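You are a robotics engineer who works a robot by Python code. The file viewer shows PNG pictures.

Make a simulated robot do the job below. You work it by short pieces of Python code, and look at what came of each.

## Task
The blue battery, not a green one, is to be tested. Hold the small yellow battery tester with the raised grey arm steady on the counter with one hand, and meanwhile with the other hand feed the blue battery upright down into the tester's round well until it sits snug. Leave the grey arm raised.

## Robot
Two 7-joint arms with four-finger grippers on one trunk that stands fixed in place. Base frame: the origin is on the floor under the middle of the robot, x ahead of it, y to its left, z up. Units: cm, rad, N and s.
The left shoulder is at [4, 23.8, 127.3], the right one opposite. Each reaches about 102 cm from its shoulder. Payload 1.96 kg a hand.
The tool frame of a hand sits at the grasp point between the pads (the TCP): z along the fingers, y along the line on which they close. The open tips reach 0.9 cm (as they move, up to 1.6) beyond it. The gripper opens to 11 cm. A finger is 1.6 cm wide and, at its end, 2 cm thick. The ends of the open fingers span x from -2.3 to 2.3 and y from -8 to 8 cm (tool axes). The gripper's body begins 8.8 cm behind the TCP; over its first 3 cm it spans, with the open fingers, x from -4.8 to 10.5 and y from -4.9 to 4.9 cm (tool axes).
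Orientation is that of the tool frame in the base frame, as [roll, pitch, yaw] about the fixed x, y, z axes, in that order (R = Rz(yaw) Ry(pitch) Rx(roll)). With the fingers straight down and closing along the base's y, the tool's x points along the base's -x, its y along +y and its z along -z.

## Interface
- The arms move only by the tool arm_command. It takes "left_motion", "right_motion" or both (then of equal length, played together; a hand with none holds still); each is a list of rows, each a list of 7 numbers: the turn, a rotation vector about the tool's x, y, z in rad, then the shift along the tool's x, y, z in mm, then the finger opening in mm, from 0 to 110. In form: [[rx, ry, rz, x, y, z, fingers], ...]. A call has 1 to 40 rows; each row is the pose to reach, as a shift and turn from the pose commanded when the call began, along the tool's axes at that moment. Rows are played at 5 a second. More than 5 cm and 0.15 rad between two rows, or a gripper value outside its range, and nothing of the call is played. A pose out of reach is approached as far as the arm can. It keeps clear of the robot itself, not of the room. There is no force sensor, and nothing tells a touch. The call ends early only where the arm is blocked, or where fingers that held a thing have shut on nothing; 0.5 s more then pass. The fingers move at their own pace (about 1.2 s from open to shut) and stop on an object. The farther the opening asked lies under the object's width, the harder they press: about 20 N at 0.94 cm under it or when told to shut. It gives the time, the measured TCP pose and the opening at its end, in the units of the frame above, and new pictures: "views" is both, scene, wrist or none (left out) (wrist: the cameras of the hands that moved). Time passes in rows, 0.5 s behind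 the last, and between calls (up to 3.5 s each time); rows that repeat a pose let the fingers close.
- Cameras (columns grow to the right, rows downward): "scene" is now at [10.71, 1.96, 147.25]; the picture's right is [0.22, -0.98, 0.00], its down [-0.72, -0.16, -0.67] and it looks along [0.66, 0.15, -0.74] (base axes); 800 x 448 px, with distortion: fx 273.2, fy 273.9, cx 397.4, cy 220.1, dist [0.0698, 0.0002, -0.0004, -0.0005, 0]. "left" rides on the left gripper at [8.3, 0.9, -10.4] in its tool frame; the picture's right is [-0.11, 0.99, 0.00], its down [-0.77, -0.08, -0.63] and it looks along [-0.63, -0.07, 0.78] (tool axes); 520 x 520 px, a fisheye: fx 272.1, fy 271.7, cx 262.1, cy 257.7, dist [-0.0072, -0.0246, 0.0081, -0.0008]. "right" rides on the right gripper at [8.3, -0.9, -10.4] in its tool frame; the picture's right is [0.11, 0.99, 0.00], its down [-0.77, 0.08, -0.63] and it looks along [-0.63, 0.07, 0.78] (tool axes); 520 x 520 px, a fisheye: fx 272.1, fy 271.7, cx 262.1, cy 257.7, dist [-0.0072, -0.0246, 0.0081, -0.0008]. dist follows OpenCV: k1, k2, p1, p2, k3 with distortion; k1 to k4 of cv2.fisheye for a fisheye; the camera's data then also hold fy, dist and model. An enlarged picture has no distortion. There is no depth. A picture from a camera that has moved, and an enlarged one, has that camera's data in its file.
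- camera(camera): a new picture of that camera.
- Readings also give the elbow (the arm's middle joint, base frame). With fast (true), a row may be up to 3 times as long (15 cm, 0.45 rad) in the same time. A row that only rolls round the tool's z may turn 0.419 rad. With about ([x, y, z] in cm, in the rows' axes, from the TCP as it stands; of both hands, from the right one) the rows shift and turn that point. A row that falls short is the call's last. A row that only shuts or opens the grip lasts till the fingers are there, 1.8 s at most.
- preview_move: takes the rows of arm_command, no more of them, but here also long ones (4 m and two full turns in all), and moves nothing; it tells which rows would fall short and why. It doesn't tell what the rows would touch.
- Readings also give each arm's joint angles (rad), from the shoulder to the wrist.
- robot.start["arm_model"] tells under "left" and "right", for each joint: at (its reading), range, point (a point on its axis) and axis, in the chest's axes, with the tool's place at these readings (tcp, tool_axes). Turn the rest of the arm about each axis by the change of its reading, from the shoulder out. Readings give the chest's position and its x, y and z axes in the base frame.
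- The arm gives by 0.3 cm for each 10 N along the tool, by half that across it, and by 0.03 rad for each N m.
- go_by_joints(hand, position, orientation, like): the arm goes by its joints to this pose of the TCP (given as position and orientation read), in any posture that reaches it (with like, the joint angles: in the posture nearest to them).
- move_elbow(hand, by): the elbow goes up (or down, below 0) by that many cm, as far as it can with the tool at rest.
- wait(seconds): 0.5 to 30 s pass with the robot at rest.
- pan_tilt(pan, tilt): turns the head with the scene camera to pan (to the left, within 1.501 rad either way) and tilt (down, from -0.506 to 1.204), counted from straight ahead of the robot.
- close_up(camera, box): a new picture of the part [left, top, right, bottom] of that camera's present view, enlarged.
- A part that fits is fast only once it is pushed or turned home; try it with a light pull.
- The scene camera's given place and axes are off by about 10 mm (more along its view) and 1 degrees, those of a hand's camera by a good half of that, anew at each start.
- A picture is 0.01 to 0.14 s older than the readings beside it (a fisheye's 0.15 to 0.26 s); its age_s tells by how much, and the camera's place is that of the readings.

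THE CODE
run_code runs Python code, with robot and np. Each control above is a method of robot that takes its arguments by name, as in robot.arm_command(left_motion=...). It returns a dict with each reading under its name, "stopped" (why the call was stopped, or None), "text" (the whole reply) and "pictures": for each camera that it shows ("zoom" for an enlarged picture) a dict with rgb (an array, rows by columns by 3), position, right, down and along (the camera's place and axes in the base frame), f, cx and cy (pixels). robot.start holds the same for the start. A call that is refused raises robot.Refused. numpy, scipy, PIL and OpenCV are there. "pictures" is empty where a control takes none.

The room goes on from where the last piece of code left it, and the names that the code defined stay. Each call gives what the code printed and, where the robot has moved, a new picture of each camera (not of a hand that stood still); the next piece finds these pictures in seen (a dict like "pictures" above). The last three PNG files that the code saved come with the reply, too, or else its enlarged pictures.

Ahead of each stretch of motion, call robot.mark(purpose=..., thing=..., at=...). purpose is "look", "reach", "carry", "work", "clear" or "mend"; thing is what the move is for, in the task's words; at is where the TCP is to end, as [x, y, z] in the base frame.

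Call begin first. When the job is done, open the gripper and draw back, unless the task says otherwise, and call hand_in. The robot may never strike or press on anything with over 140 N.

Request:
begin()

```text
The code runs in /workdir/runs/start0.
time_s: 0.0
left_position: [40.52, 33.7, 116.24]
left_orientation: [3.141, 0.0, -2.924]
left_finger_gap: 11.01
left_joint angles: [-0.38, 2.344, 0.342, 2.288, 2.395, -1.199, 1.408]
left_elbow: [18.83, 54.86, 155.72]
right_position: [67.86, -19.54, 112.19]
right_orientation: [-3.141, -0.001, -2.923]
right_finger_gap: 10.99
right_joint angles: [1.543, 0.522, -1.309, 1.41, 2.334, -2.279, 1.487]
right_elbow: [44.16, -42.88, 127.25]
chest position: [-0.04, -0.09, 127.37]
chest axes: [[1.0, 0.0, 0.0], [0.0, 1.0, 0.0], [0.0, 0.0, 1.0]]
head pan, tilt: [0.222, 0.833]
at 0 s; pictures: scene, right, left
```

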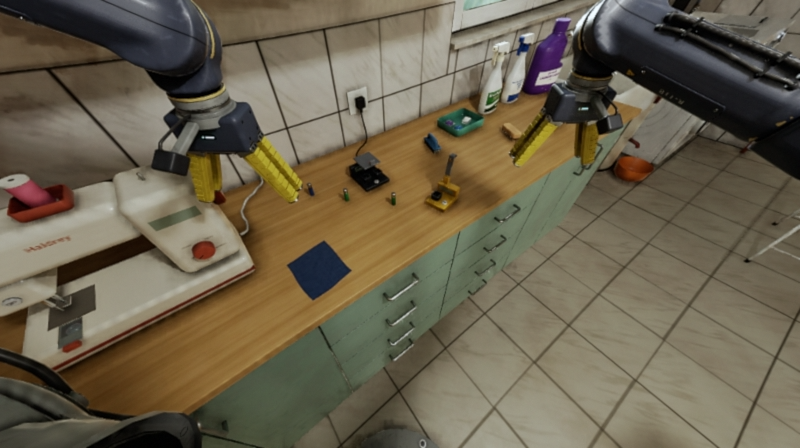

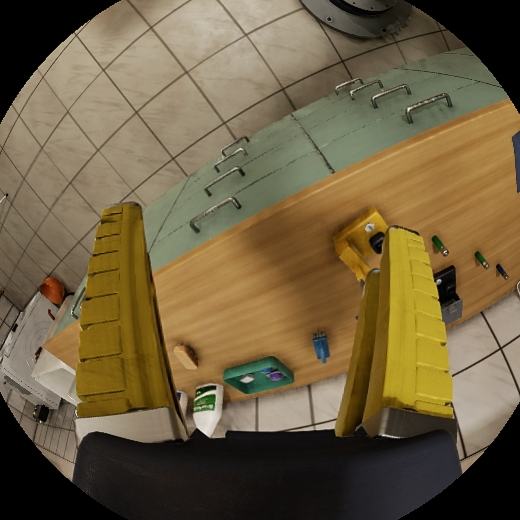

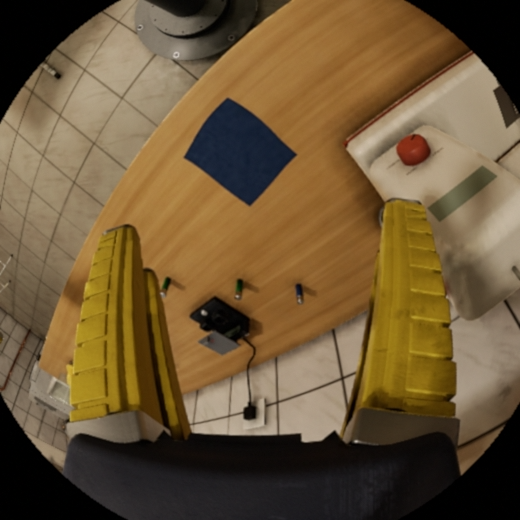

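```python
from PIL import Image
import cv2, json
print(robot.start.keys())
for k,v in robot.start['pictures'].items():
    print(k,{a:b for a,b in v.items() if a!='rgb'})
print(robot.start['arm_model'])
z1=robot.close_up(camera='scene',box=[405,140,485,220])
z2=robot.close_up(camera='scene',box=[290,150,410,225])
z3=robot.close_up(camera='right',box=[310,190,430,310])
for i,z in enumerate([z1,z2,z3]):
    p=z['pictures']['zoom']; print(p['rgb'].shape,{a:b for a,b in p.items() if a!='rgb'})
    Image.fromarray(p['rgb']).save(f'z{i}.png')
```

```text
dict_keys(['stopped', 'text', 'time_s', 'left_position', 'left_orientation', 'left_finger_gap', 'left_joint angles', 'left_elbow', 'right_position', 'right_orientation', 'right_finger_gap', 'right_joint angles', 'right_elbow', 'chest position', 'chest axes', 'head pan, tilt', 'pictures', 'arm_model'])
scene {'position': array([ 10.71,   1.96, 147.25]), 'right': array([ 0.2199, -0.9755,  0.    ]), 'down': array([-0.7211, -0.1626, -0.6735]), 'along': array([ 0.657 ,  0.1481, -0.7392]), 'f': 273.2, 'cx': 397.4, 'cy': 220.1, 'fy': 273.9, 'dist': array([ 0.0698,  0.0002, -0.0004, -0.0005,  0.    ]), 'model': 'radial', 'age_s': 0.04}
right {'position': array([ 60.12, -22.27, 122.77]), 'right': array([-3.187e-01,  9.479e-01, -6.000e-04]), 'down': array([0.7357, 0.2479, 0.6303]), 'along': array([ 0.5976,  0.2005, -0.7763]), 'f': 272.1, 'cx': 262.1, 'cy': 257.7, 'fy': 271.7, 'dist': array([-0.0072, -0.0246,  0.0081, -0.0008]), 'model': 'fisheye', 'age_s': 0.187}
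left {'position': array([ 32.31,  32.89, 126.47]), 'right': array([-0.1121,  0.9937,  0.0025]), 'down': array([0.7721, 0.0854, 0.6297]), 'along': array([ 0.6255,  0.0725, -0.7768]), 'f': 272.1, 'cx': 262.1, 'cy': 257.7, 'fy': 271.7, 'dist': array([-0.0072, -0.0246,  0.0081, -0.0008]), 'model': 'fisheye', 'age_s': 0.24}
{'left': {'at': [-0.38101, 2.3438, 0.34139, 2.28725, 2.39442, -1.19939, 1.40848], 'range': [[-1.15192, 2.96706], [-0.40143, 2.56563], [-2.56563, 2.56563], [0.03491, 2.51327], [-2.86234, 2.86234], [-2.86234, 2.86234], [-3.00197, 3.00197]], 'point': [[4.0, 16.11, 0.0], [4.0, 23.83, 0.0], [7.45, 33.33, 8.61], [18.68, 54.74, 28.26], [27.53, 48.91, 23.86], [40.53, 33.81, 11.67], [40.53, 33.81, 6.17]], 'axis': [[0.0, -1.0, 0.0], [0.9283, 0.0, -0.3718], [-0.2596, -0.7159, -0.6482], [0.06, 0.658, -0.7507], [-0.5564, 0.6464, 0.5221], [-0.8041, -0.322, 0.4997], [-0.0005, -0.0002, 1.0]], 'slides': [False, False, False, False, False, False, False], 'tcp': [40.54, 33.82, -11.12], 'tool_axes': [[-0.9762, -0.2169, -0.0005], [-0.2169, 0.9762, 0.0001], [0.0005, 0.0002, -1.0]]}, 'right': {'at': [1.54374, 0.52203, -1.30935, 1.41023, 2.33351, -2.27957, 1.48685], 'range': [[-1.15192, 2.96706], [-0.40143, 2.56563], [-2.56563, 2.56563], [0.03491, 2.51327], [-2.86234, 2.86234], [-2.86234, 2.86234], [-3.00197, 3.00197]], 'point': [[4.0, -16.11, 0.0], [4.0, -23.83, 0.0], [15.5, -30.45, -0.31], [43.96, -43.13, -0.23], [53.35, -36.99, 2.19], [67.85, -19.55, 7.76], [67.85, -19.54, 2.26]], 'axis': [[0.0, -1.0, 0.0], [-0.0271, 0.0, -0.9996], [0.8665, -0.4987, -0.0235], [-0.1027, -0.2241, 0.9691], [0.6207, 0.7469, 0.2385], [0.8585, 0.1157, -0.4996], [0.0006, 0.0003, -1.0]], 'slides': [False, False, False, False, False, False, False], 'tcp': [67.87, -19.54, -15.03], 'tool_axes': [[-0.9764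, -0.2162, -0.0006], [-0.2162, 0.9764, 0.0001], [0.0006, 0.0003, -1.0]]}}
(448, 800, 3) {'position': array([ 10.71,   1.96, 147.25]), 'right': array([ 0.2199, -0.9755,  0.    ]), 'down': array([-0.7211, -0.1626, -0.6735]), 'along': array([ 0.657 ,  0.1481, -0.7392]), 'f': 1542.6, 'cx': 132.9, 'cy': 448.4, 'age_s': 0.04}
(448, 800, 3) {'position': array([ 10.71,   1.96, 147.25]), 'right': array([ 0.2199, -0.9755,  0.    ]), 'down': array([-0.7211, -0.1626, -0.6735]), 'along': array([ 0.657 ,  0.1481, -0.7392]), 'f': 1643.4, 'cx': 681.6, 'cy': 418.6, 'age_s': 0.04}
(520, 520, 3) {'position': array([ 60.12, -22.27, 122.77]), 'right': array([-3.187e-01,  9.479e-01, -6.000e-04]), 'down': array([0.7357, 0.2479, 0.6303]), 'along': array([ 0.5976,  0.2005, -0.7763]), 'f': 932.6, 'cx': -166.1, 'cy': 292.5, 'age_s': 0.187}
at 0 s; pictures: z0.png, z1.png, z2.png
```

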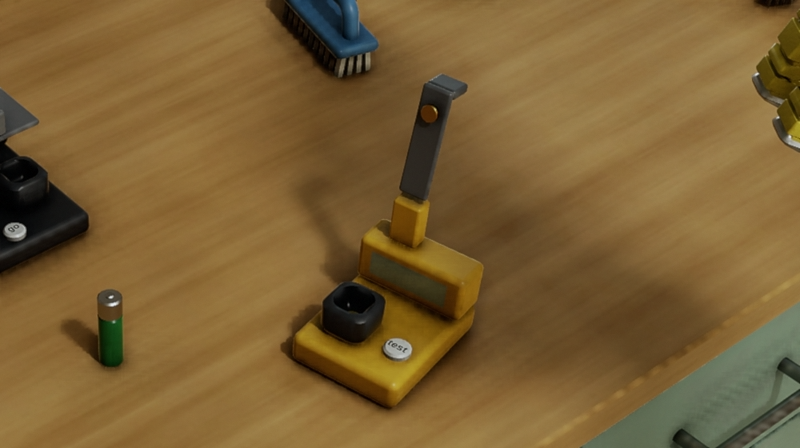

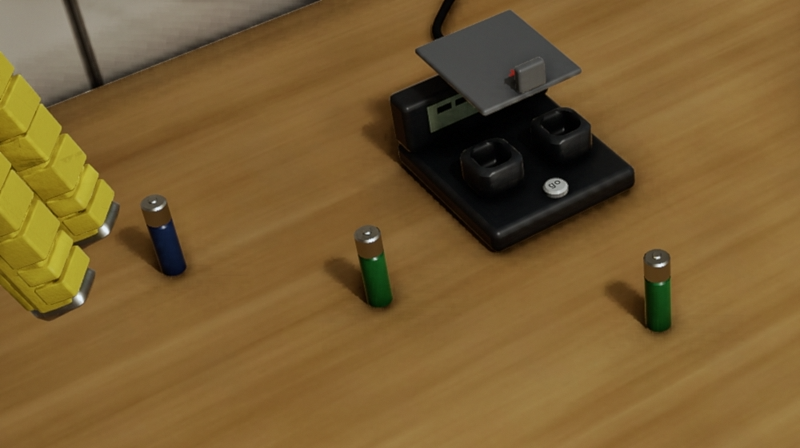

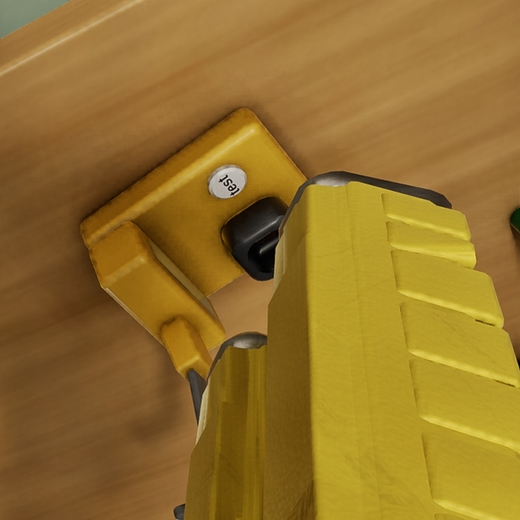

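```python
from scipy.spatial.transform import Rotation as Rot
def ray(p,u,v):
    fx=p['f']; fy=p.get('fy',fx)
    K=np.array([[fx,0,p['cx']],[0,fy,p['cy']],[0,0,1.]])
    pt=np.array([[[u,v]]],float)
    if p.get('model')=='fisheye': x,y=cv2.fisheye.undistortPoints(pt,K,np.array(p['dist'],float))[0,0]
    elif 'dist' in p: x,y=cv2.undistortPoints(pt,K,np.array(p['dist'],float))[0,0]
    else: x,y=(u-p['cx'])/fx,(v-p['cy'])/fy
    d=np.array(p['right'])*x+np.array(p['down'])*y+np.array(p['along'])
    return np.array(p['position'],float),d/np.linalg.norm(d)
def proj(p,X):
    X=np.atleast_2d(np.array(X,float))-p['position']
    c=np.stack([X@p['right'],X@p['down'],X@p['along']],1)
    fx=p['f']; fy=p.get('fy',fx)
    K=np.array([[fx,0,p['cx']],[0,fy,p['cy']],[0,0,1.]])
    if p.get('model')=='fisheye': return cv2.fisheye.projectPoints(c[None],np.zeros(3),np.zeros(3),K,np.array(p['dist'],float))[0][0]
    return cv2.projectPoints(c,np.zeros(3),np.zeros(3),K,np.array(p.get('dist',np.zeros(5)),float))[0][:,0]
def tri(*rs):
    A=np.zeros((3,3));b=np.zeros(3)
    for o,d in rs:
        M=np.eye(3)-np.outer(d,d);A+=M;b+=M@o
    X=np.linalg.solve(A,b)
    return X.round(2),[round(float(np.linalg.norm(np.cross(X-o,d))),2) for o,d in rs]
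def onz(r,z):
    o,d=r; return (o+d*(z-o[2])/d[2]).round(2)
def zoom(cam,box,name):
    p=robot.close_up(camera=cam,box=box)['pictures']['zoom']; Image.fromarray(p['rgb']).save(name+'.png'); return p
Z1,Z2,Z3=[z['pictures']['zoom'] for z in (z1,z2,z3)]
ZL=zoom('left',[155,210,315,370],'a')
ZS=zoom('scene',[412,175,474,215],'b')
ZR=zoom('right',[420,205,520,305],'c')
```

```text
at 0 s; pictures: a.png, b.png, c.png
```

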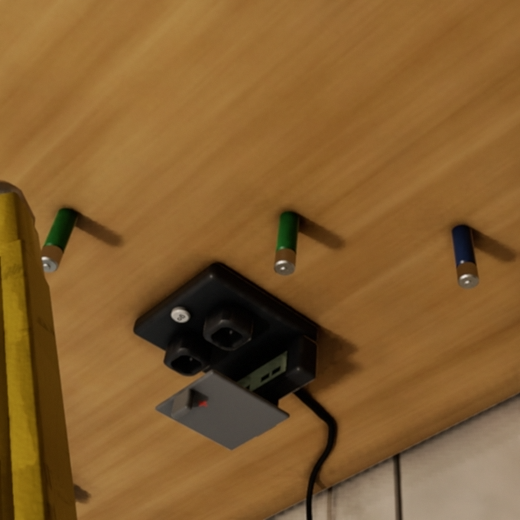

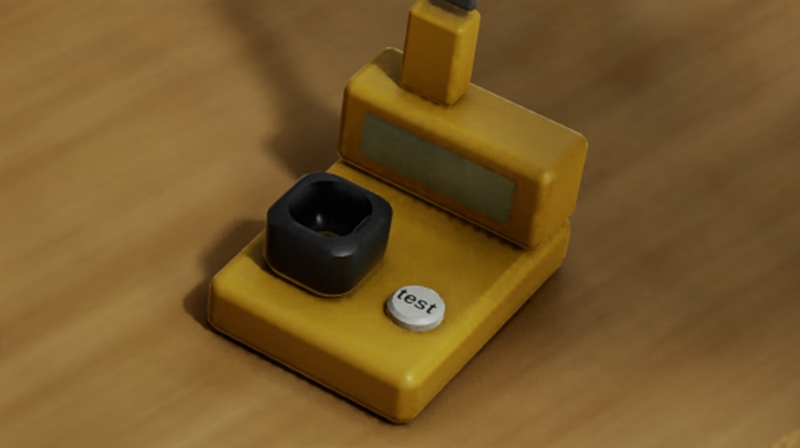

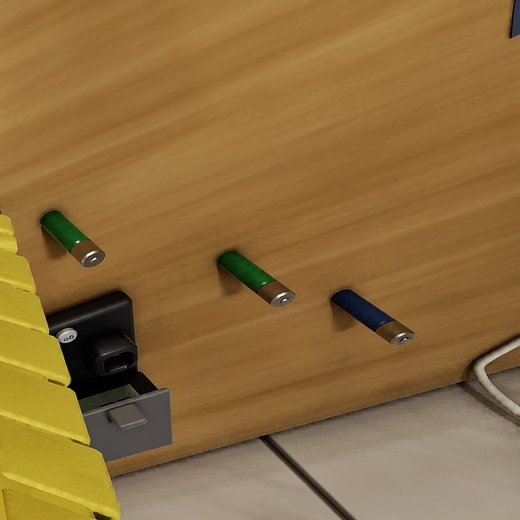

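```python
obs={
'blue_top':[(Z2,154.5,203),(ZL,469,281.5),(ZR,402.5,339)],
'g1_top':[(Z2,367.5,234),(ZL,284.5,267.5),(ZR,283.5,299)],
'g2_top':[(Z2,657,257.5),(ZL,48,264),(ZR,93.5,258.5)],
'go':[(Z2,556,185.5),(ZL,180,315.5),(ZR,67,336.5)],
'test':[(ZS,416,303),(Z3,228,182)],
'blue_bot':[(Z2,174,268),(ZL,461,231),(ZR,342,297)],
'g1_bot':[(Z2,379.5,300),(ZL,289.5,217),(ZR,228,258)],
'g2_bot':[(Z2,657.5,323),(ZL,68,214),(ZR,51,218)],
'lid_corner':[(Z2,486,114),(ZL,213,371),(ZR,169,389)],
}
for k,o in obs.items():
    rs=[ray(*a) for a in o]
    print(k,tri(*rs),[tri(rs[i],rs[j]) for i in range(len(rs)) for j in range(i)])
```

```text
blue_top (array([72.02, 45.3 , 89.81]), [0.88, 0.46, 0.43]) [(array([72.76, 45.66, 88.85]), [0.65, 0.65]), (array([71.85, 45.19, 89.68]), [0.65, 0.65]), (array([72.23, 45.42, 90.18]), [0.02, 0.02])]
g1_top (array([71.89, 32.85, 89.97]), [0.77, 0.39, 0.4]) [(array([71.87, 32.81, 89.73]), [0.58, 0.58]), (array([71.84, 32.98, 89.71]), [0.58, 0.58]), (array([72.09, 32.85, 90.33]), [0.01, 0.01])]
g2_top (array([73.25, 17.3 , 90.07]), [0.69, 0.33, 0.39]) [(array([72.94, 17.25, 90.11]), [0.5, 0.5]), (array([73.33, 17.53, 89.69]), [0.51, 0.51]), (array([73.43, 17.25, 90.41]), [0.05, 0.05])]
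go (array([81.36, 25.25, 87.07]), [0.81, 0.37, 0.45]) [(array([81.02, 25.17, 87.07]), [0.59, 0.59]), (array([81.42, 25.44, 86.72]), [0.62, 0.62]), (array([81.56, 25.23, 87.45]), [0.05, 0.05])]
test (array([75.61,  1.43, 86.92]), [0.4, 0.4]) [(array([75.61,  1.43, 86.92]), [0.4, 0.4])]
blue_bot (array([72.04, 45.32, 85.01]), [0.87, 0.39, 0.48]) [(array([72.91, 45.74, 83.8 ]), [0.6, 0.6]), (array([71.9 , 45.27, 84.88]), [0.67, 0.67]), (array([72.24, 45.4 , 85.41]), [0.04, 0.04])]
g1_bot (array([71.97, 32.91, 85.09]), [0.79, 0.35, 0.46]) [(array([72.07, 32.88, 84.67]), [0.56, 0.56]), (array([71.93, 33.07, 84.83]), [0.61, 0.61]), (array([72.16, 32.91, 85.48]), [0.07, 0.07])]
g2_bot (array([73.3 , 17.31, 85.24]), [0.68, 0.34, 0.39]) [(array([72.97, 17.26, 85.31]), [0.5, 0.5]), (array([73.42, 17.6 , 84.78]), [0.5, 0.5]), (array([73.47, 17.25, 85.6 ]), [0.07, 0.07])]
lid_corner (array([79.68, 28.47, 92.93]), [0.88, 0.43, 0.46]) [(array([79.45, 28.4 , 92.83]), [0.65, 0.65]), (array([79.63, 28.52, 92.69]), [0.67, 0.67]), (array([79.92, 28.51, 93.31]), [0.02, 0.02])]
at 0 s; pictures: none, as the robot has not moved
```

```python
from scipy.optimize import least_squares
def corr(p,x):
    q=dict(p); R=Rot.from_rotvec(x[3:]).as_matrix()
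    q['position']=p['position']+x[:3]
    for k in('right','down','along'): q[k]=R@p[k]
    return q
def camid(p):
    for i,k in enumerate(['scene','left','right']):
        if np.linalg.norm(p['position']-robot.start['pictures'][k]['position'])<1: return i
keys=list(obs)
X0=np.array([tri(*[ray(*a) for a in obs[k]])[0] for k in keys])
def res(v):
    c=v[:18].reshape(3,6);X=v[18:].reshape(-1,3);r=[]
    for k,x in zip(keys,X):
        for p,u,w in obs[k]:
            r+=list((proj(corr(p,c[camid(p)]),x)[0]-[u,w])/p['f']/0.0012)
    s=np.array([[.7]*3+[.012]*3,[.4]*3+[.007]*3,[.4]*3+[.007]*3])
    return np.r_[r,(c/s).ravel()]
s=least_squares(res,np.r_[np.zeros(18),X0.ravel()])
C=s.x[:18].reshape(3,6);print(C.round(3),s.cost)
for k,x in zip(keys,s.x[18:].reshape(-1,3)):print(k,x.round(2))
cS=corr(ZS,C[0]);cR=corr(Z3,C[2]);c1=corr(Z1,C[0])
for n,a,b in [('fr top',(408,381),(245,112)),('disp fr top',(545,178),(104,283)),('post top',(458,28),(183,368)),('test',(416,303),(228,182))]:
    print(n,tri(ray(cS,*a),ray(cR,*b)))
for n,a in [('FL bot',(207,325)),('FR bot',(405,426)),('BR bot',(566,260))]: print(n,onz(ray(cS,*a),85.3))
for z in (86.8,87.1):
  for n,a in [('FL top',(208,279)),('FR top',(408,384)),('BR top',(572,222)),('well base near',(335,296))]: print(z,n,onz(ray(cS,*a),z))
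for z in (88.5,89,89.5): print('well',onz(ray(cS,329,205),z))
zoom('scene',[425,148,470,190],'a')
```

```text
[[-0.347 -0.261  0.611  0.007 -0.009 -0.003]
 [ 0.171 -0.056 -0.234 -0.001 -0.001  0.   ]
 [-0.057  0.141  0.034  0.001  0.004  0.001]] 3.1456815844728356
blue_top [71.93 45.15 90.43]
g1_top [71.83 32.76 90.53]
g2_top [73.21 17.31 90.57]
go [81.27 25.21 87.63]
test [75.22  1.19 88.1 ]
blue_bot [71.92 45.14 85.71]
g1_bot [71.89 32.81 85.73]
g2_bot [73.25 17.3  85.8 ]
lid_corner [79.63 28.45 93.45]
fr top (array([72.67,  0.88, 87.14]), [0.36, 0.36])
disp fr top (array([81.31, -1.76, 88.57]), [0.34, 0.34])
post top (array([81.79,  1.32, 93.02]), [0.17, 0.17])
test (array([75.23,  1.2 , 88.11]), [0.01, 0.01])
FL bot [76.06  7.08 85.3 ]
FR bot [73.14  0.96 85.3 ]
BR bot [81.13 -3.01 85.3 ]
86.8 FL top [76.4   7.21 86.8 ]
86.8 FR top [73.31  1.07 86.8 ]
86.8 BR top [81.14 -2.95 86.8 ]
86.8 well base near [76.47  3.51 86.8 ]
87.1 FL top [76.08  7.18 87.1 ]
87.1 FR top [73.    1.08 87.1 ]
87.1 BR top [80.79 -2.93 87.1 ]
87.1 well base near [76.14  3.51 87.1 ]
well [78.42  4.1  88.5 ]
well [77.85  4.08 89.  ]
well [77.27  4.06 89.5 ]
at 0 s; pictures: a.png
```

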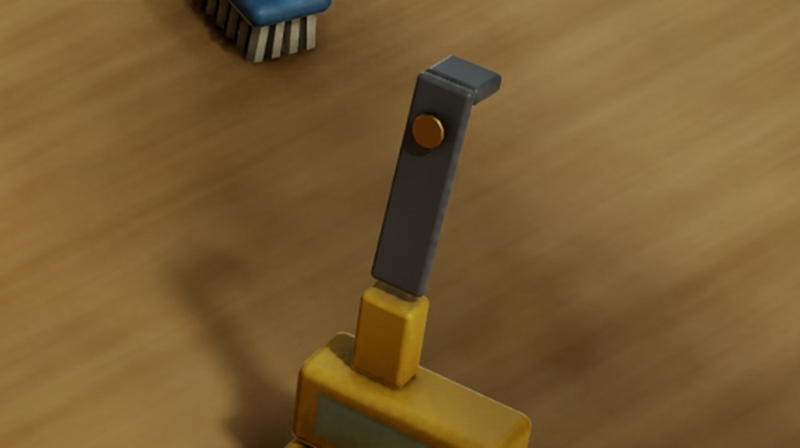

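```python
A=zoom('scene',[150,90,320,215],'a')
B=zoom('scene',[490,70,640,180],'b')
Cc=zoom('left',[60,200,260,400],'c')
S0=corr(robot.start['pictures']['scene'],C[0])
for n,a in [('edge1',(190,412)),('edge2',(320,324)),('edge3',(459,231)),('edge4',(549,172)),('wall1',(300,166)),('wall2',(420,118)),('sew corner',(255,270)),('sew2',(240,232)),('cable',(245,232)),('cable2',(262,182)),('brush',(436,155))]: print(n,onz(ray(S0,*a),85.6))
```

```text
edge1 [12.39 41.04 85.6 ]
edge2 [31.56 24.78 85.6 ]
edge3 [66.36 -4.37 85.6 ]
edge4 [101.46 -33.72  85.6 ]
wall1 [86.03 56.44 85.6 ]
wall2 [132.57  18.38  85.6 ]
sew corner [41.43 47.16 85.6 ]
sew2 [52.27 58.68 85.6 ]
cable [52.57 57.29 85.6 ]
cable2 [74.42 64.97 85.6 ]
brush [104.3    7.26  85.6 ]
at 0 s; pictures: a.png, b.png, c.png
```

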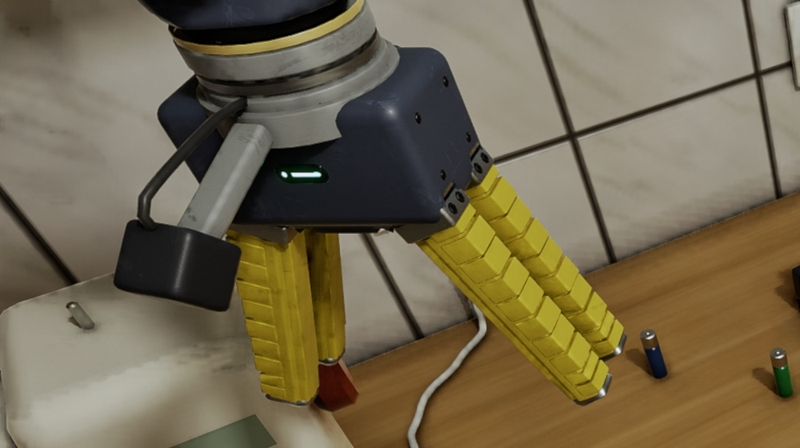

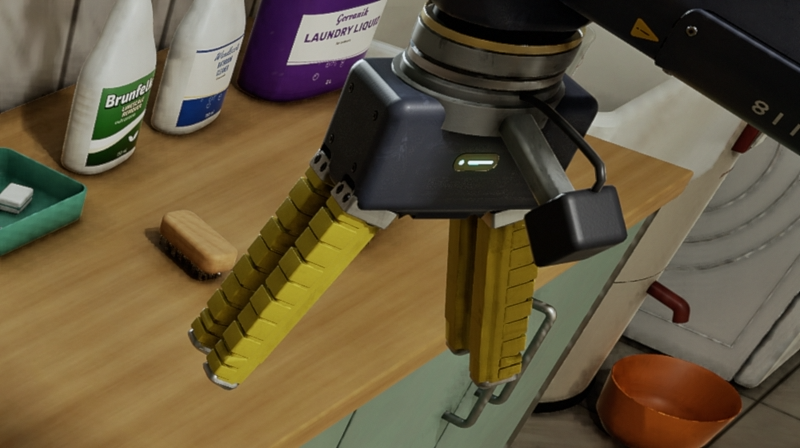

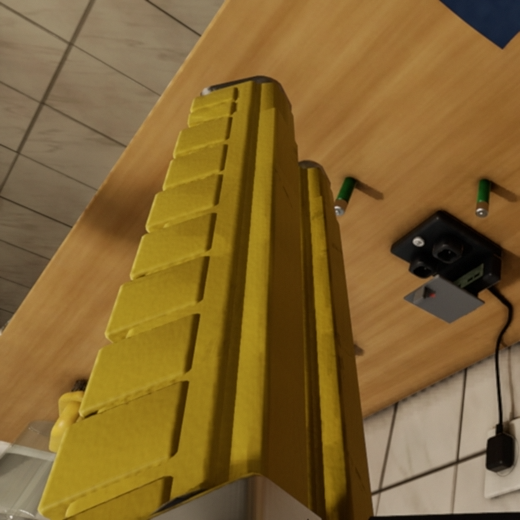

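```python
A2=zoom('scene',[262,160,322,208],'a')
A3=zoom('scene',[170,145,250,210],'b')
B2=zoom('scene',[560,115,620,172],'c')
def pose(r,h): return np.array(r[h+'_position'],float),Rot.from_euler('xyz',r[h+'_orientation']).as_matrix()
pl,Rl=pose(robot.start,'left');pr,Rr=pose(robot.start,'right')
def toolray(r,p,R): return R.T@(r[0]-p),R.T@r[1]
def onax(r,ax,val): o,d=r; return (o+d*(val-o[ax])/d[ax]).round(2)
for n,a in [('near tip outer',(200,93)),('near tip inner',(272,80)),('near tip inner far edge',(292,103)),('far tip',(320,167)),('far tip far edge',(331,190)),('near base inner',(262,473)),('near base inner far edge',(305,510)),('far base',(345,515)),('far base far edge',(372,515))]:
    r=toolray(ray(Cc,*a),pl,Rl); print(n,[onax(r,0,x) for x in (2.3,0.7,-0.7,-2.3)],onax(r,2,0.9))
```

```text
near tip outer [array([ 2.3 , -7.93,  0.11]), array([  0.7 , -10.36,   2.91]), array([ -0.7 , -12.48,   5.37]), array([ -2.3 , -14.9 ,   8.18])] [ 1.85 -8.62  0.9 ]
near tip inner [array([ 2.3 , -6.15,  0.43]), array([ 0.7 , -8.09,  3.32]), array([-0.7 , -9.79,  5.85]), array([ -2.3 , -11.73,   8.75])] [ 2.04 -6.47  0.9 ]
near tip inner far edge [array([ 2.3 , -5.15, -0.77]), array([ 0.7 , -6.82,  1.8 ]), array([-0.7 , -8.28,  4.04]), array([-2.3 , -9.95,  6.61])] [ 1.26 -6.24  0.9 ]
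far tip [array([ 2.3 , -3.64, -3.22]), array([ 0.7 , -4.9 , -1.31]), array([-0.7 , -5.99,  0.36]), array([-2.3 , -7.25,  2.26])] [-1.16 -6.35  0.9 ]
far tip far edge [array([ 2.3, -3.2, -3.9]), array([ 0.7 , -4.33, -2.18]), array([-0.7 , -5.33, -0.68]), array([-2.3 , -6.47,  1.04])] [-2.17 -6.37  0.9 ]
near base inner [array([ 2.3 , -2.55, -8.4 ]), array([ 0.7 , -3.51, -7.9 ]), array([-0.7 , -4.36, -7.47]), array([-2.3 , -5.32, -6.97])] [-27.65 -20.55   0.9 ]
near base inner far edge [array([ 2.3 , -1.93, -8.75]), array([ 0.7 , -2.72, -8.35]), array([-0.7 , -3.42, -8.  ]), array([-2.3 , -4.21, -7.6 ])] [-36.18 -20.99   0.9 ]
far base [array([ 2.3 , -1.48, -8.81]), array([ 0.7 , -2.15, -8.42]), array([-0.7 , -2.74, -8.08]), array([-2.3 , -3.41, -7.69])] [-37.87 -18.33   0.9 ]
far base far edge [array([ 2.3 , -1.2 , -8.81]), array([ 0.7 , -1.79, -8.43]), array([-0.7 , -2.31, -8.09]), array([-2.3 , -2.9 , -7.71])] [-38.11 -16.17   0.9 ]
at 0 s; pictures: a.png, b.png, c.png
```

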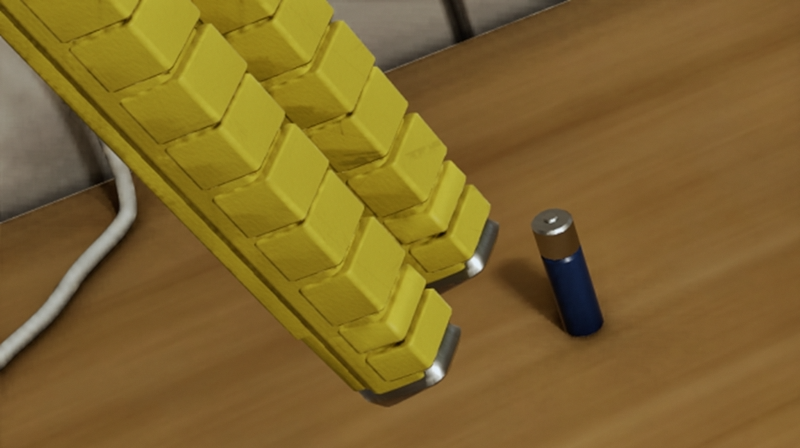

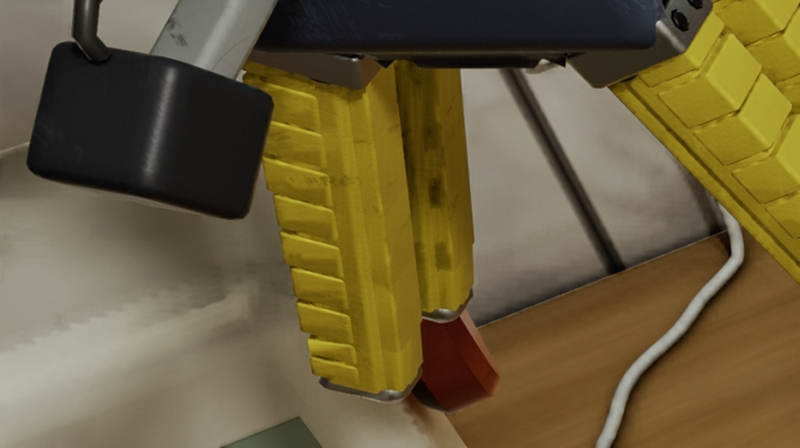

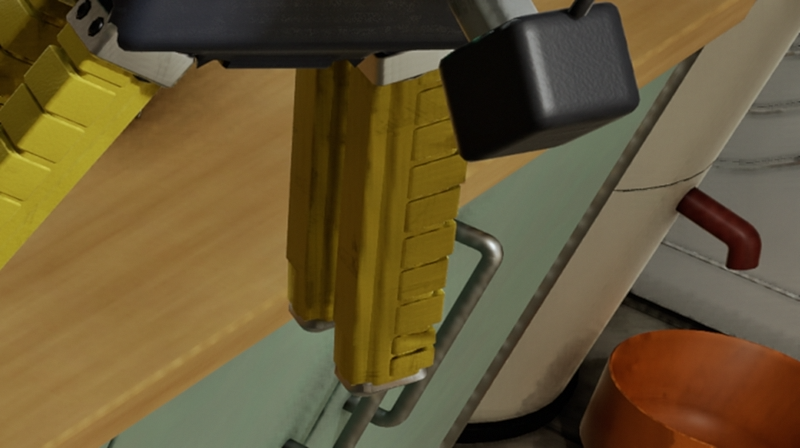

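```python
def frame(yaw): return Rot.from_euler('z',yaw,degrees=True).as_matrix()
def boxedges(lo,hi):
    c=np.array([[x,y,z] for x in(lo[0],hi[0]) for y in(lo[1],hi[1]) for z in(lo[2],hi[2])])
    return [(c[i],c[j]) for i in range(8) for j in range(i) if bin(i^j).count('1')==1]
def circ(c,r,n=24):
    P=[np.array(c)+r*np.array([np.cos(a),np.sin(a),0]) for a in np.linspace(0,2*np.pi,n+1)]
    return list(zip(P[:-1],P[1:]))
def overlay(p,edges,name,sc=2):
    im=cv2.resize(p['rgb'],None,fx=sc,fy=sc,interpolation=cv2.INTER_CUBIC)
    for a,b in edges:
        q=(proj(p,[a,b])+.5)*sc-.5
        cv2.line(im,tuple((q[0]*16).astype(int).tolist()),tuple((q[1]*16).astype(int).tolist()),(0,255,255),1,cv2.LINE_AA,4)
    Image.fromarray(im).save(name+'.png')
def tester(O,yaw):
    E=boxedges([0,0,0],[9,7,1.8])+boxedges([7,0,1.8],[9,7,4.8])+boxedges([7.4,4.2,4.8],[8.6,5.8,7.8])+boxedges([7.8,4.3,7.8],[8.2,5.7,14.3])+circ([3,5,3.8],.8)+boxedges([1.6,3.6,1.8],[4.4,6.4,3.8])+circ([2.2,1.5,2.2],.7)
    F=frame(yaw); return [(O+F@a,O+F@b) for a,b in E]
O=np.array([72.7,0.9,85.6]);YAW=-26.4
overlay(cS,tester(O,YAW),'a');overlay(cR,tester(O,YAW),'b');overlay(c1,tester(O,YAW),'c')
```

```text
at 0 s; pictures: a.png, b.png, c.png
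```

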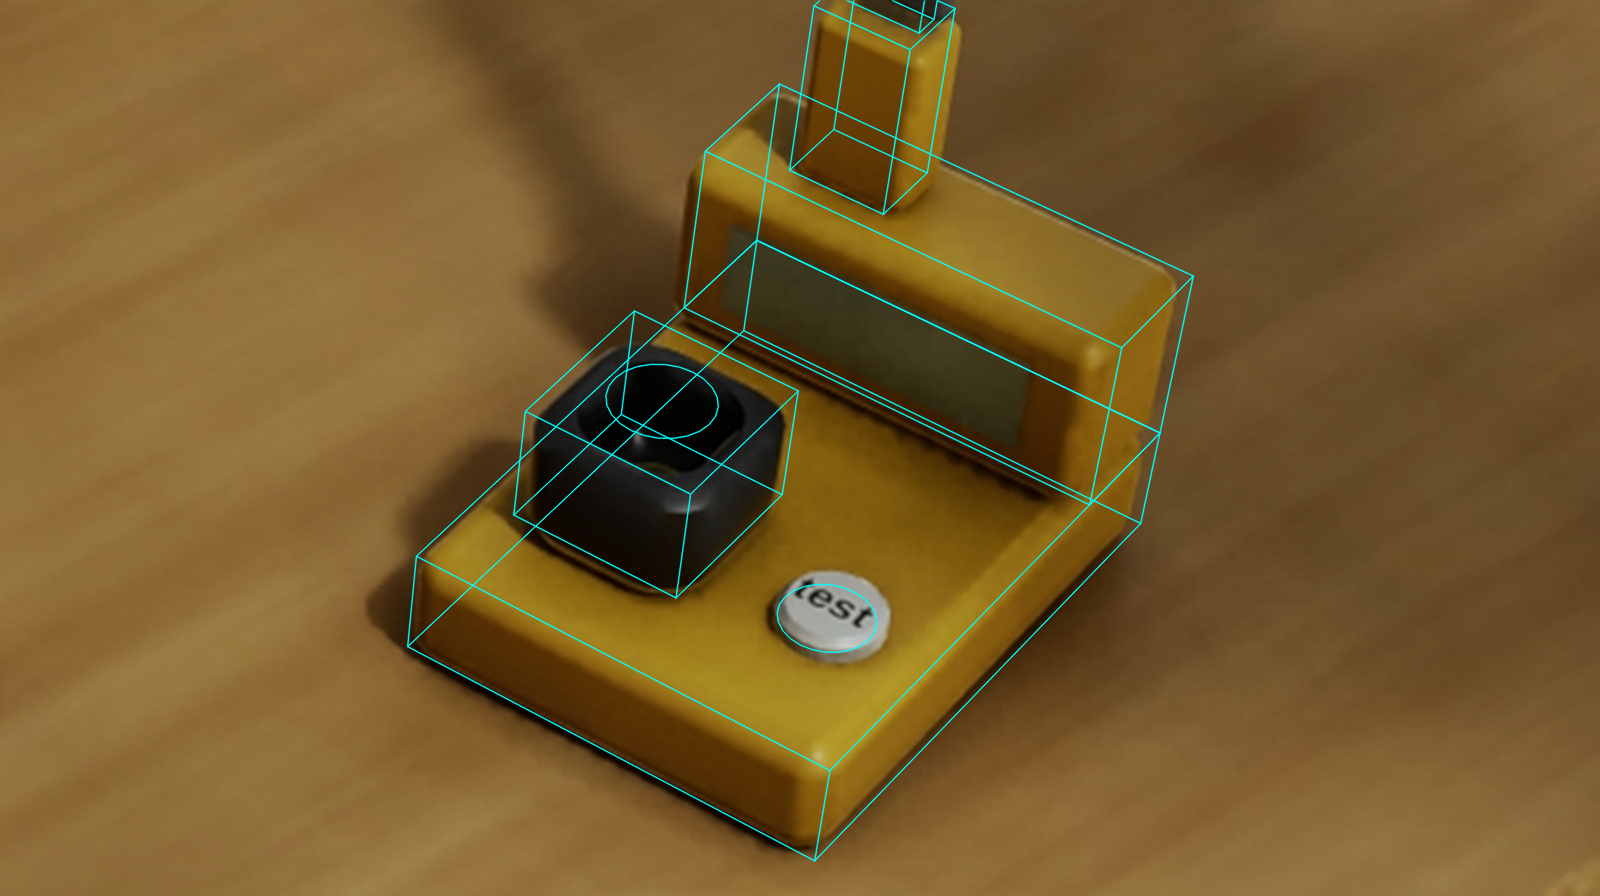

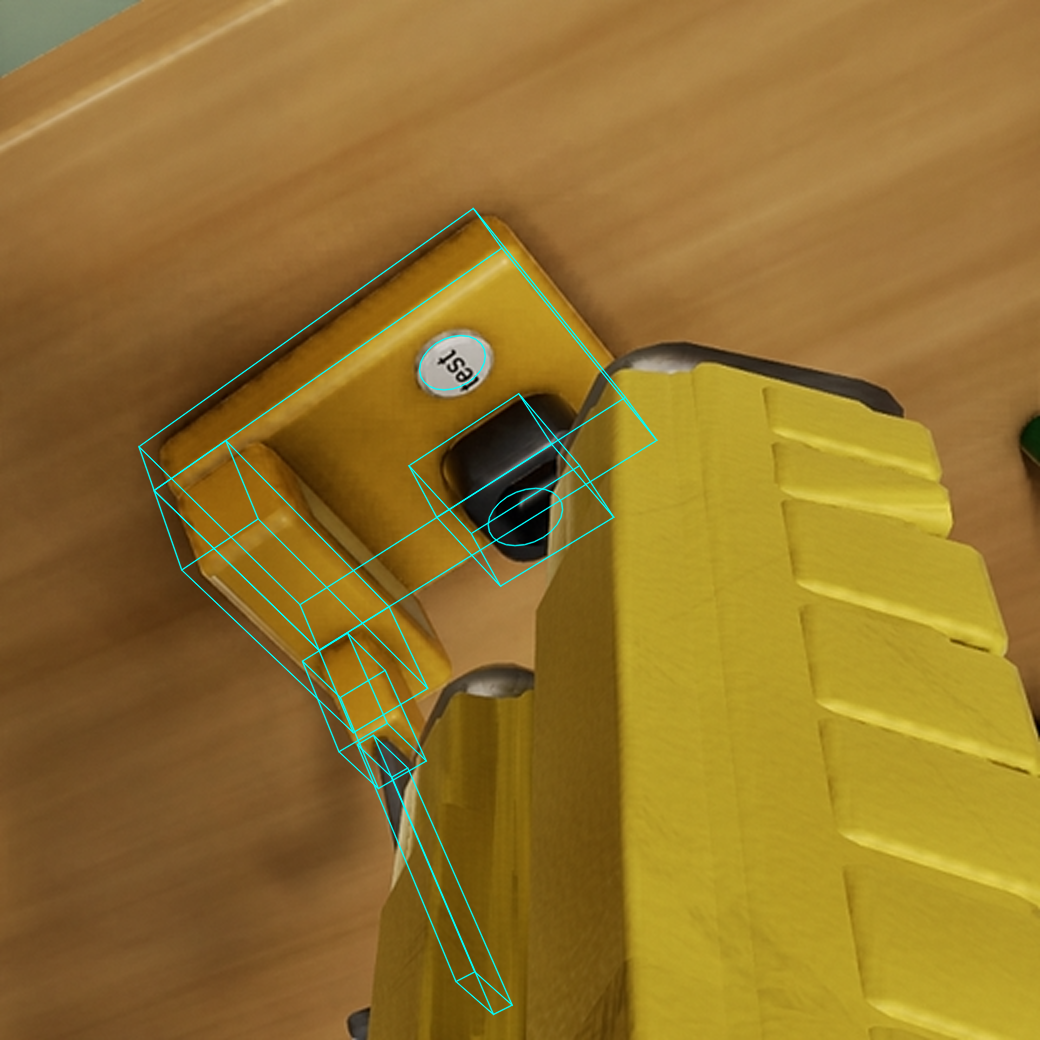

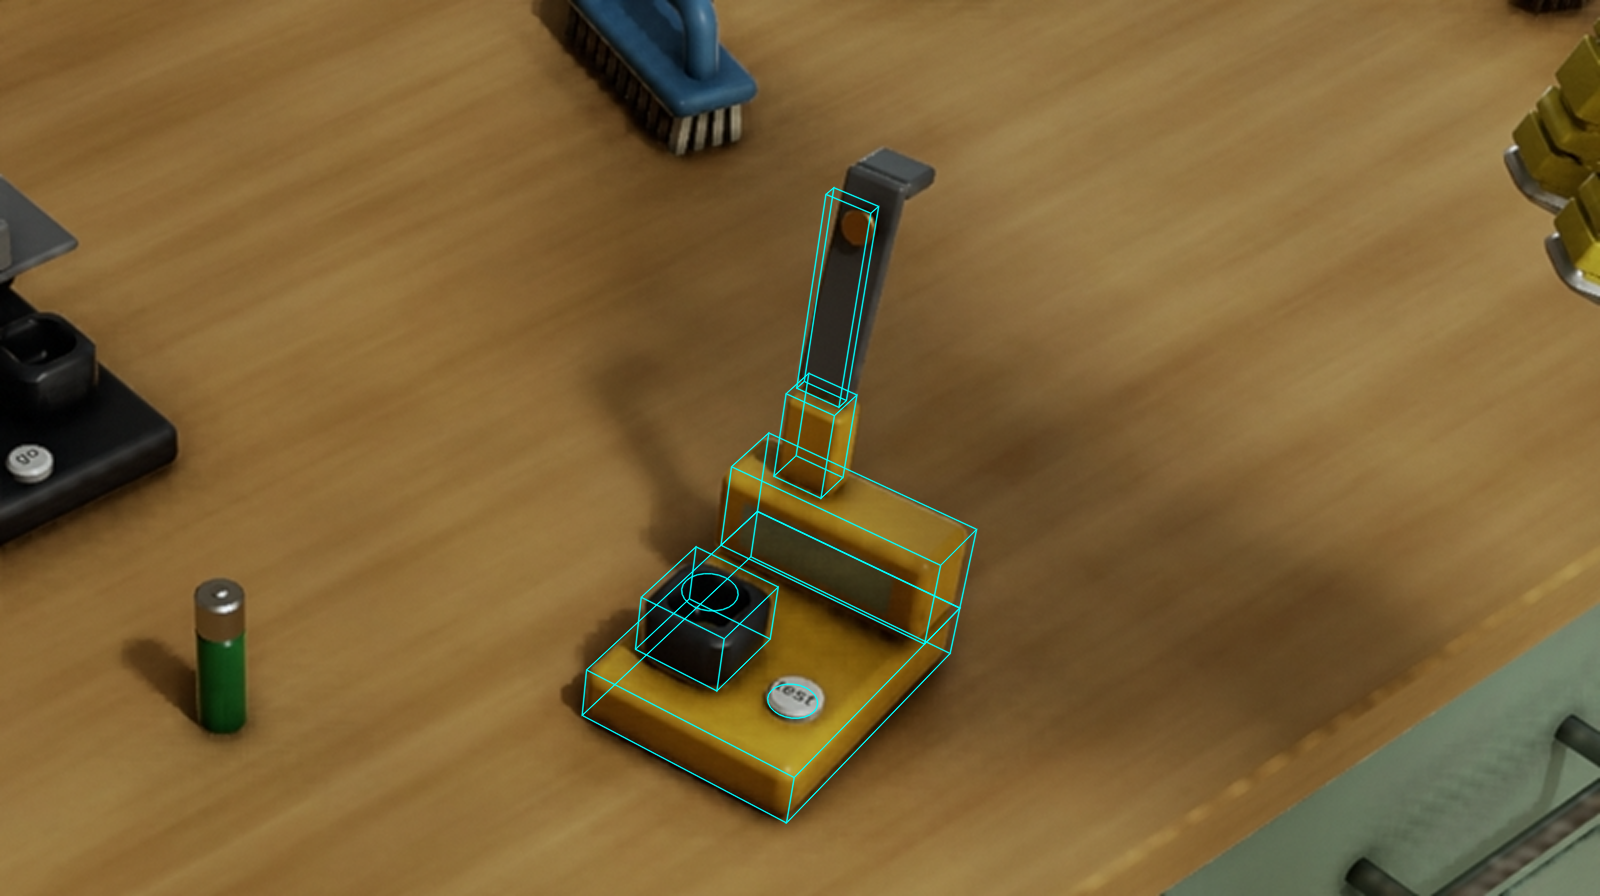

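```python
from scipy.spatial.transform import Slerp
from scipy.interpolate import CubicSpline
def ori(head,tilt):
    h,t=np.radians([head,tilt]); f=np.array([np.cos(h),np.sin(h),0]); up=np.array([0,0,1.])
    z=f*np.sin(t)-up*np.cos(t); y=np.cross(up,f); return np.stack([np.cross(y,z),y,z],1)
cmd={'left':[pl.copy(),Rl.copy(),110.],'right':[pr.copy(),Rr.copy(),110.]}
def torows(h,poses):
    p0,R0,_=cmd[h]
    return [[*map(float,Rot.from_matrix(R0.T@R).as_rotvec()),*map(float,R0.T@(p-p0)*10),float(g)] for p,R,g in poses]
def path(start,p1,R1,g1,n,via=(),ease=True):
    p0,R0,g0=start; sl=Slerp([0,1],Rot.from_matrix([R0,R1])); out=[]
    for i in range(1,n+1):
        t=i/n; s=(0.5-0.5*np.cos(np.pi*t))*0.7+0.3*t if ease else t; s=min(s,1)
        P=[np.array(x,float) for x in (p0,*via,p1)]
        while len(P)>1: P=[a*(1-s)+b*s for a,b in zip(P[:-1],P[1:])]
        out.append([P[0],sl(s).as_matrix(),g0+(g1-g0)*s])
    return out
def play(views='none',**kw):
    r=robot.arm_command(**{h+'_motion':torows(h,P) for h,P in kw.items()},views=views)
    for h,P in kw.items():
        cmd[h]=list(P[-1]); p,R=pose(r,h)
        print(h,'at',p,'err',(p-cmd[h][0]).round(2),Rot.from_matrix(R@cmd[h][1].T).as_rotvec().round(3),'gap',r[h+'_finger_gap'],'elbow',r[h+'_elbow'],r[h+'_joint angles'])
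    print('stopped',r['stopped'],'t',r['time_s']); return r
def prev(**kw): print(robot.preview_move(**{h+'_motion':torows(h,P) for h,P in kw.items()})['text'])
RH=ori(YAW+90,30); GH=O+frame(YAW)@[7.8,1.7,4.6]
P1=path(cmd['right'],GH-7*RH[:,2],RH,45,11)
prev(right=P1+path(P1[-1],GH,RH,45,4))
for t in (0,15,25):
    a=path(cmd['left'],[72,45.2,98],ori(-10,t),35,12); b=path(a[-1],[72,45.2,90],ori(-10,t),35,3); c=path(b[-1],[77.6,4.1,97],ori(-65,t),35,16,via=[[72,45,105]]); d=path(c[-1],[77.6,4.1,91],ori(-65,t),35,3)
    print(t);prev(left=a+b+c+d)
```

```text
every row is in reach
0
left hand would fall short: row 11, 12, 13, 14, 15, 16, 17, 18, 19, 20, 21, 22, 23, 24, 25, 26, 27, 28, 29, 30, 31, 32, 33, 34 (row 11: joint 1, 2 at its end (1 is at the shoulder); short by 1.5 cm and 0.017 rad; another posture of the arm reaches the last pose)
15
left hand would fall short: row 14, 15, 16, 17, 18, 19, 23, 24, 25, 26, 27, 28, 29, 30, 31, 32, 33, 34 (row 14: joint 1, 2 at its end (1 is at the shoulder); short by 3.0 cm and 0.0 rad; another posture of the arm reaches the last pose)
25
left hand would fall short: row 14, 15, 16, 17, 25, 26, 27, 28, 29, 30, 31, 32, 33, 34 (row 14: joint 1, 2 at its end (1 is at the shoulder); short by 0.6 cm and 0.0 rad; another posture of the arm reaches the last pose)
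at 0 s; pictures: scene
```

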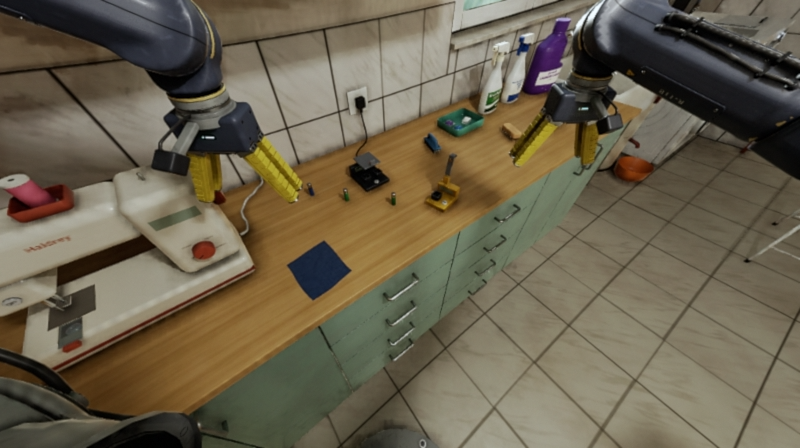

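```python
robot.mark(purpose='reach',thing='yellow battery tester',at=GH.round(1).tolist())
r1=play(right=P1,views='both')
print(r1['pictures'].keys())
```

```text
right at [78.87 -4.   96.46] err [-0.02  0.18  0.2 ] [ 0.     0.002 -0.006] gap 4.64 elbow [44.05, -30.37, 109.29] [1.094, 0.201, -0.801, 1.063, 1.578, -1.656, -0.028]
stopped None t 2.7
dict_keys(['scene', 'right'])
at 3 s; pictures: scene, right
```

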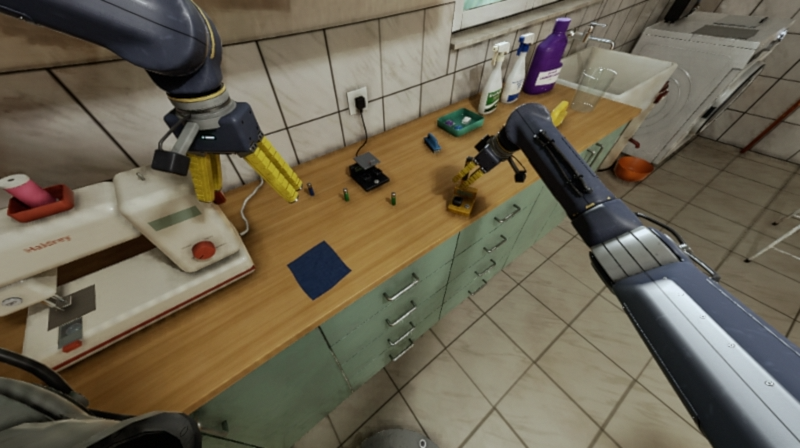

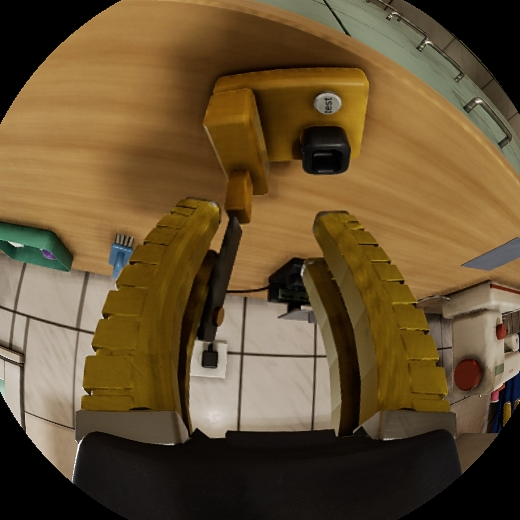

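```python
S1=zoom('scene',[405,140,505,225],'a')
R1a=zoom('right',[190,45,385,240],'b')
R1b=zoom('right',[160,170,360,370],'c')
```

```text
at 3 s; pictures: a.png, b.png, c.png
```

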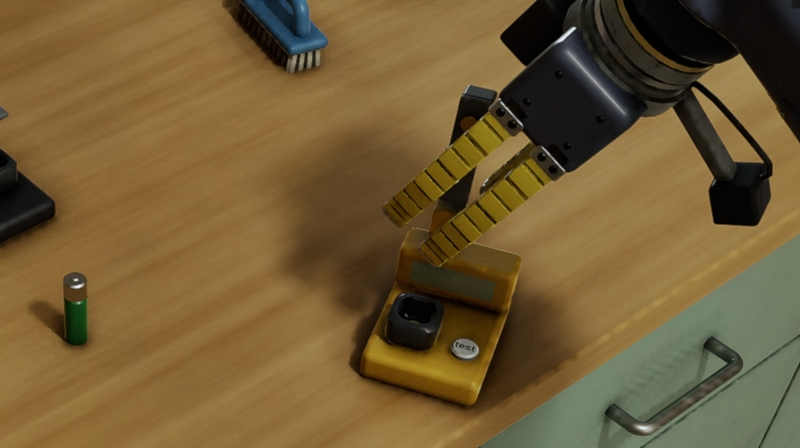

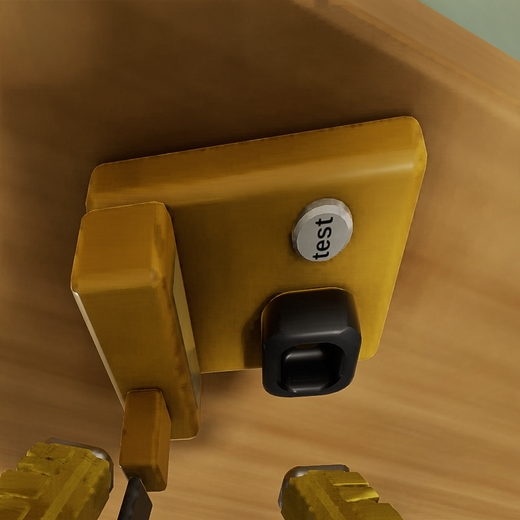

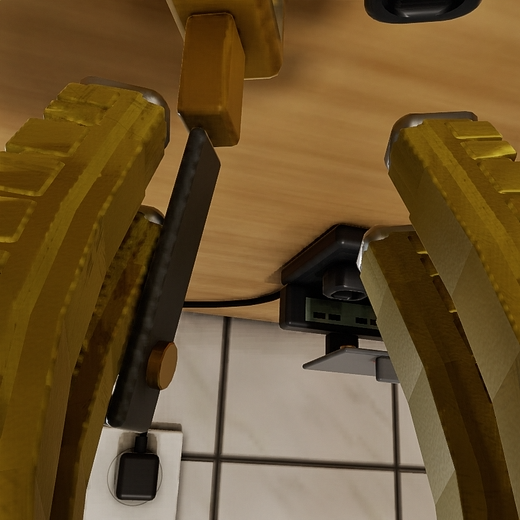

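```python
cS1=corr(S1,C[0])
S2=zoom('scene',[432,180,494,220],'a'); cS2=corr(S2,C[0])
print({a:b for a,b in R1a.items() if a!='rgb'})
for n,a,b in [('test',(S1,465,347),(R1a,323,237)),('well',(S1,416,309),(R1a,311,365)),('contact',(S1,468,124),(R1b,168,366))]:
    print(n,tri(ray(cS1,*a[1:]),ray(*b)))
for n,a in [('FL bot',(361,377)),('FR bot',(473,408))]: print(n,onz(ray(cS1,*a),85.6))
for n,a in [('FR bot',(418,114)),('BR bot',(93,165))]: print(n,onz(ray(R1a,*a),85.6))
S3=zoom('scene',[450,148,500,188],'b'); cS3=corr(S3,C[0])
R1c=zoom('right',[175,280,255,360],'c')
im=np.clip((R1c['rgb']/255.)**0.5*300,0,255).astype(np.uint8);Image.fromarray(im).save('c.png')
r=robot.camera(camera='right');print(r['text'])
```

```text
{'position': array([ 74.07, -15.59, 101.45]), 'right': array([-0.9301,  0.3633, -0.0533]), 'down': array([0.0843, 0.3527, 0.9319]), 'along': array([ 0.3574,  0.8624, -0.3587]), 'f': 483.2, 'cx': 186.9, 'cy': 551.4, 'age_s': 0.192}
test (array([74.62, -5.8 , 88.44]), [0.02, 0.02])
well (array([75.47, -2.68, 90.01]), [0.08, 0.08])
contact (array([81.01, -3.7 , 99.49]), [0.07, 0.07])
FL bot [73.77 -0.17 85.6 ]
FR bot [72.6  -6.86 85.6 ]
FR bot [71.96 -6.34 85.6 ]
BR bot [80.89 -8.2  85.6 ]
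taken
at 3 s; pictures: a.png, b.png, c.png
```

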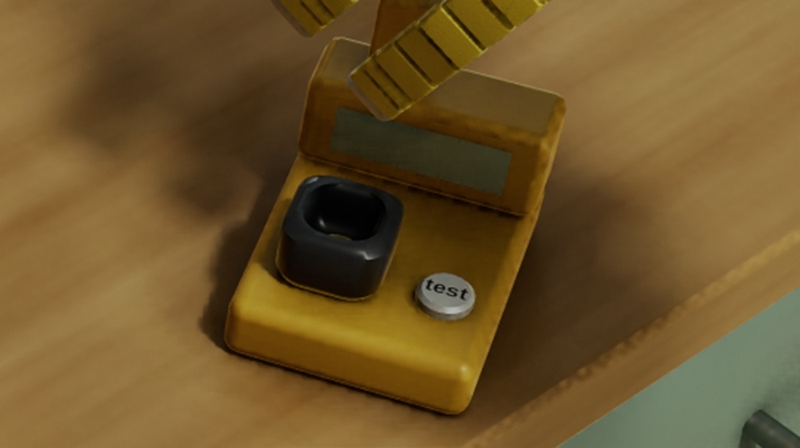

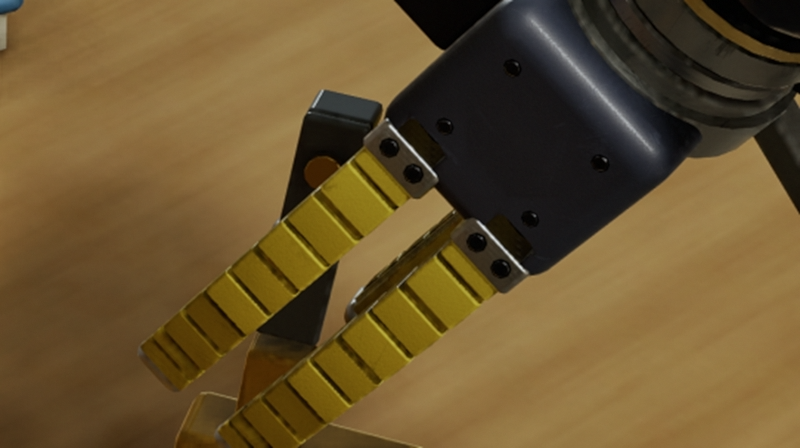

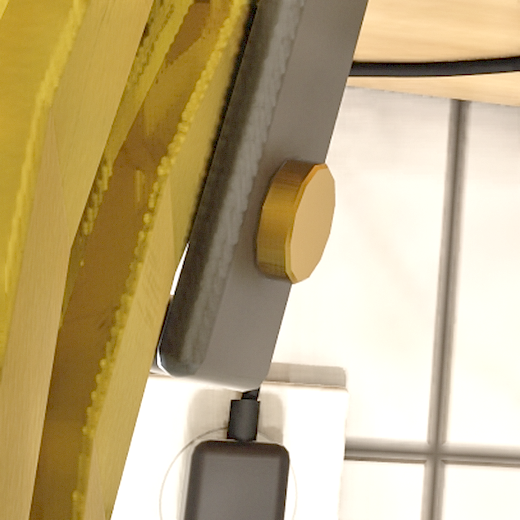

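```python
F0=frame(YAW)
def loc(p,uv,ax,val):
    return onax(toolray(ray(p,*uv),O,F0),ax,val)
M={'TL':loc(cS,(366,113),0,6.85),'TR':loc(cS,(516,181),0,6.85),'BR':loc(cS,(508,227),0,6.85),'BL':loc(cS,(360,153),0,6.85),
'test':loc(cS,(416,303),2,2.25),'well':loc(cS,(329,205),2,3.7),'con':loc(c1,(429,114),1,5.0)}
print(M)
ob2=[('TL',cS2,336,106),('TR',cS2,512,152),('BR',cS2,503,195),('BL',cS2,329,147),('test',cS2,445,292),('well',cS2,344,209),('con',cS3,321,172),('test',R1a,323,237),('well',R1a,311,365),('con',R1c,313,223)]
def res2(v):
    R=Rot.from_euler('xyz',v[3:6],degrees=True).as_matrix();r=[]
    for k,p,u,w in ob2:
        if p['position'][0]>30: p=corr(p,v[6:12])
        X=v[:3]+R@M[k]
        r+=list((proj(p,X)[0]-[u,w])/p['f']*np.linalg.norm(X-p['position'])/0.07)
    return np.r_[r,v[6:12]/([.4]*3+[.007]*3)]
s=least_squares(res2,[72,-6.7,85.6,0,0,-11]+[0]*6);print(s.x.round(3),s.cost,s.fun.round(1))
T2=s.x
def tester6(v):
    R=Rot.from_euler('xyz',v[3:6],degrees=True).as_matrix()
    return [(v[:3]+R@a,v[:3]+R@b) for a,b in tester(np.zeros(3),0)]
overlay(cS2,tester6(T2),'a');overlay(corr(R1a,T2[6:]),tester6(T2),'b')
```

```text
{'TL': array([6.85, 6.3 , 3.83]), 'TR': array([6.85, 1.22, 3.95]), 'BR': array([6.85, 1.2 , 2.2 ]), 'BL': array([6.85, 6.31, 2.28]), 'test': array([2.4 , 1.53, 2.25]), 'well': array([2.89, 4.97, 3.7 ]), 'con': array([ 8.67,  5.  , 13.02])}
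[ 7.1983e+01 -6.9480e+00  8.6083e+01  3.5000e-02 -1.4860e+00 -1.1562e+01
  6.4000e-02  4.6000e-02 -1.7100e-01  0.0000e+00  2.0000e-03 -6.0000e-03] 13.463635504998264 [-0.2 -0.2  0.1 -0.7 -0.7  0.2 -0.7 -0.7  2.2  0.6 -0.8  0.5  0.1  0.2
  2.  -1.3 -2.7  2.   0.4 -0.6  0.2  0.1 -0.4  0.   0.3 -0.9]
at 3 s; pictures: a.png, b.png
```

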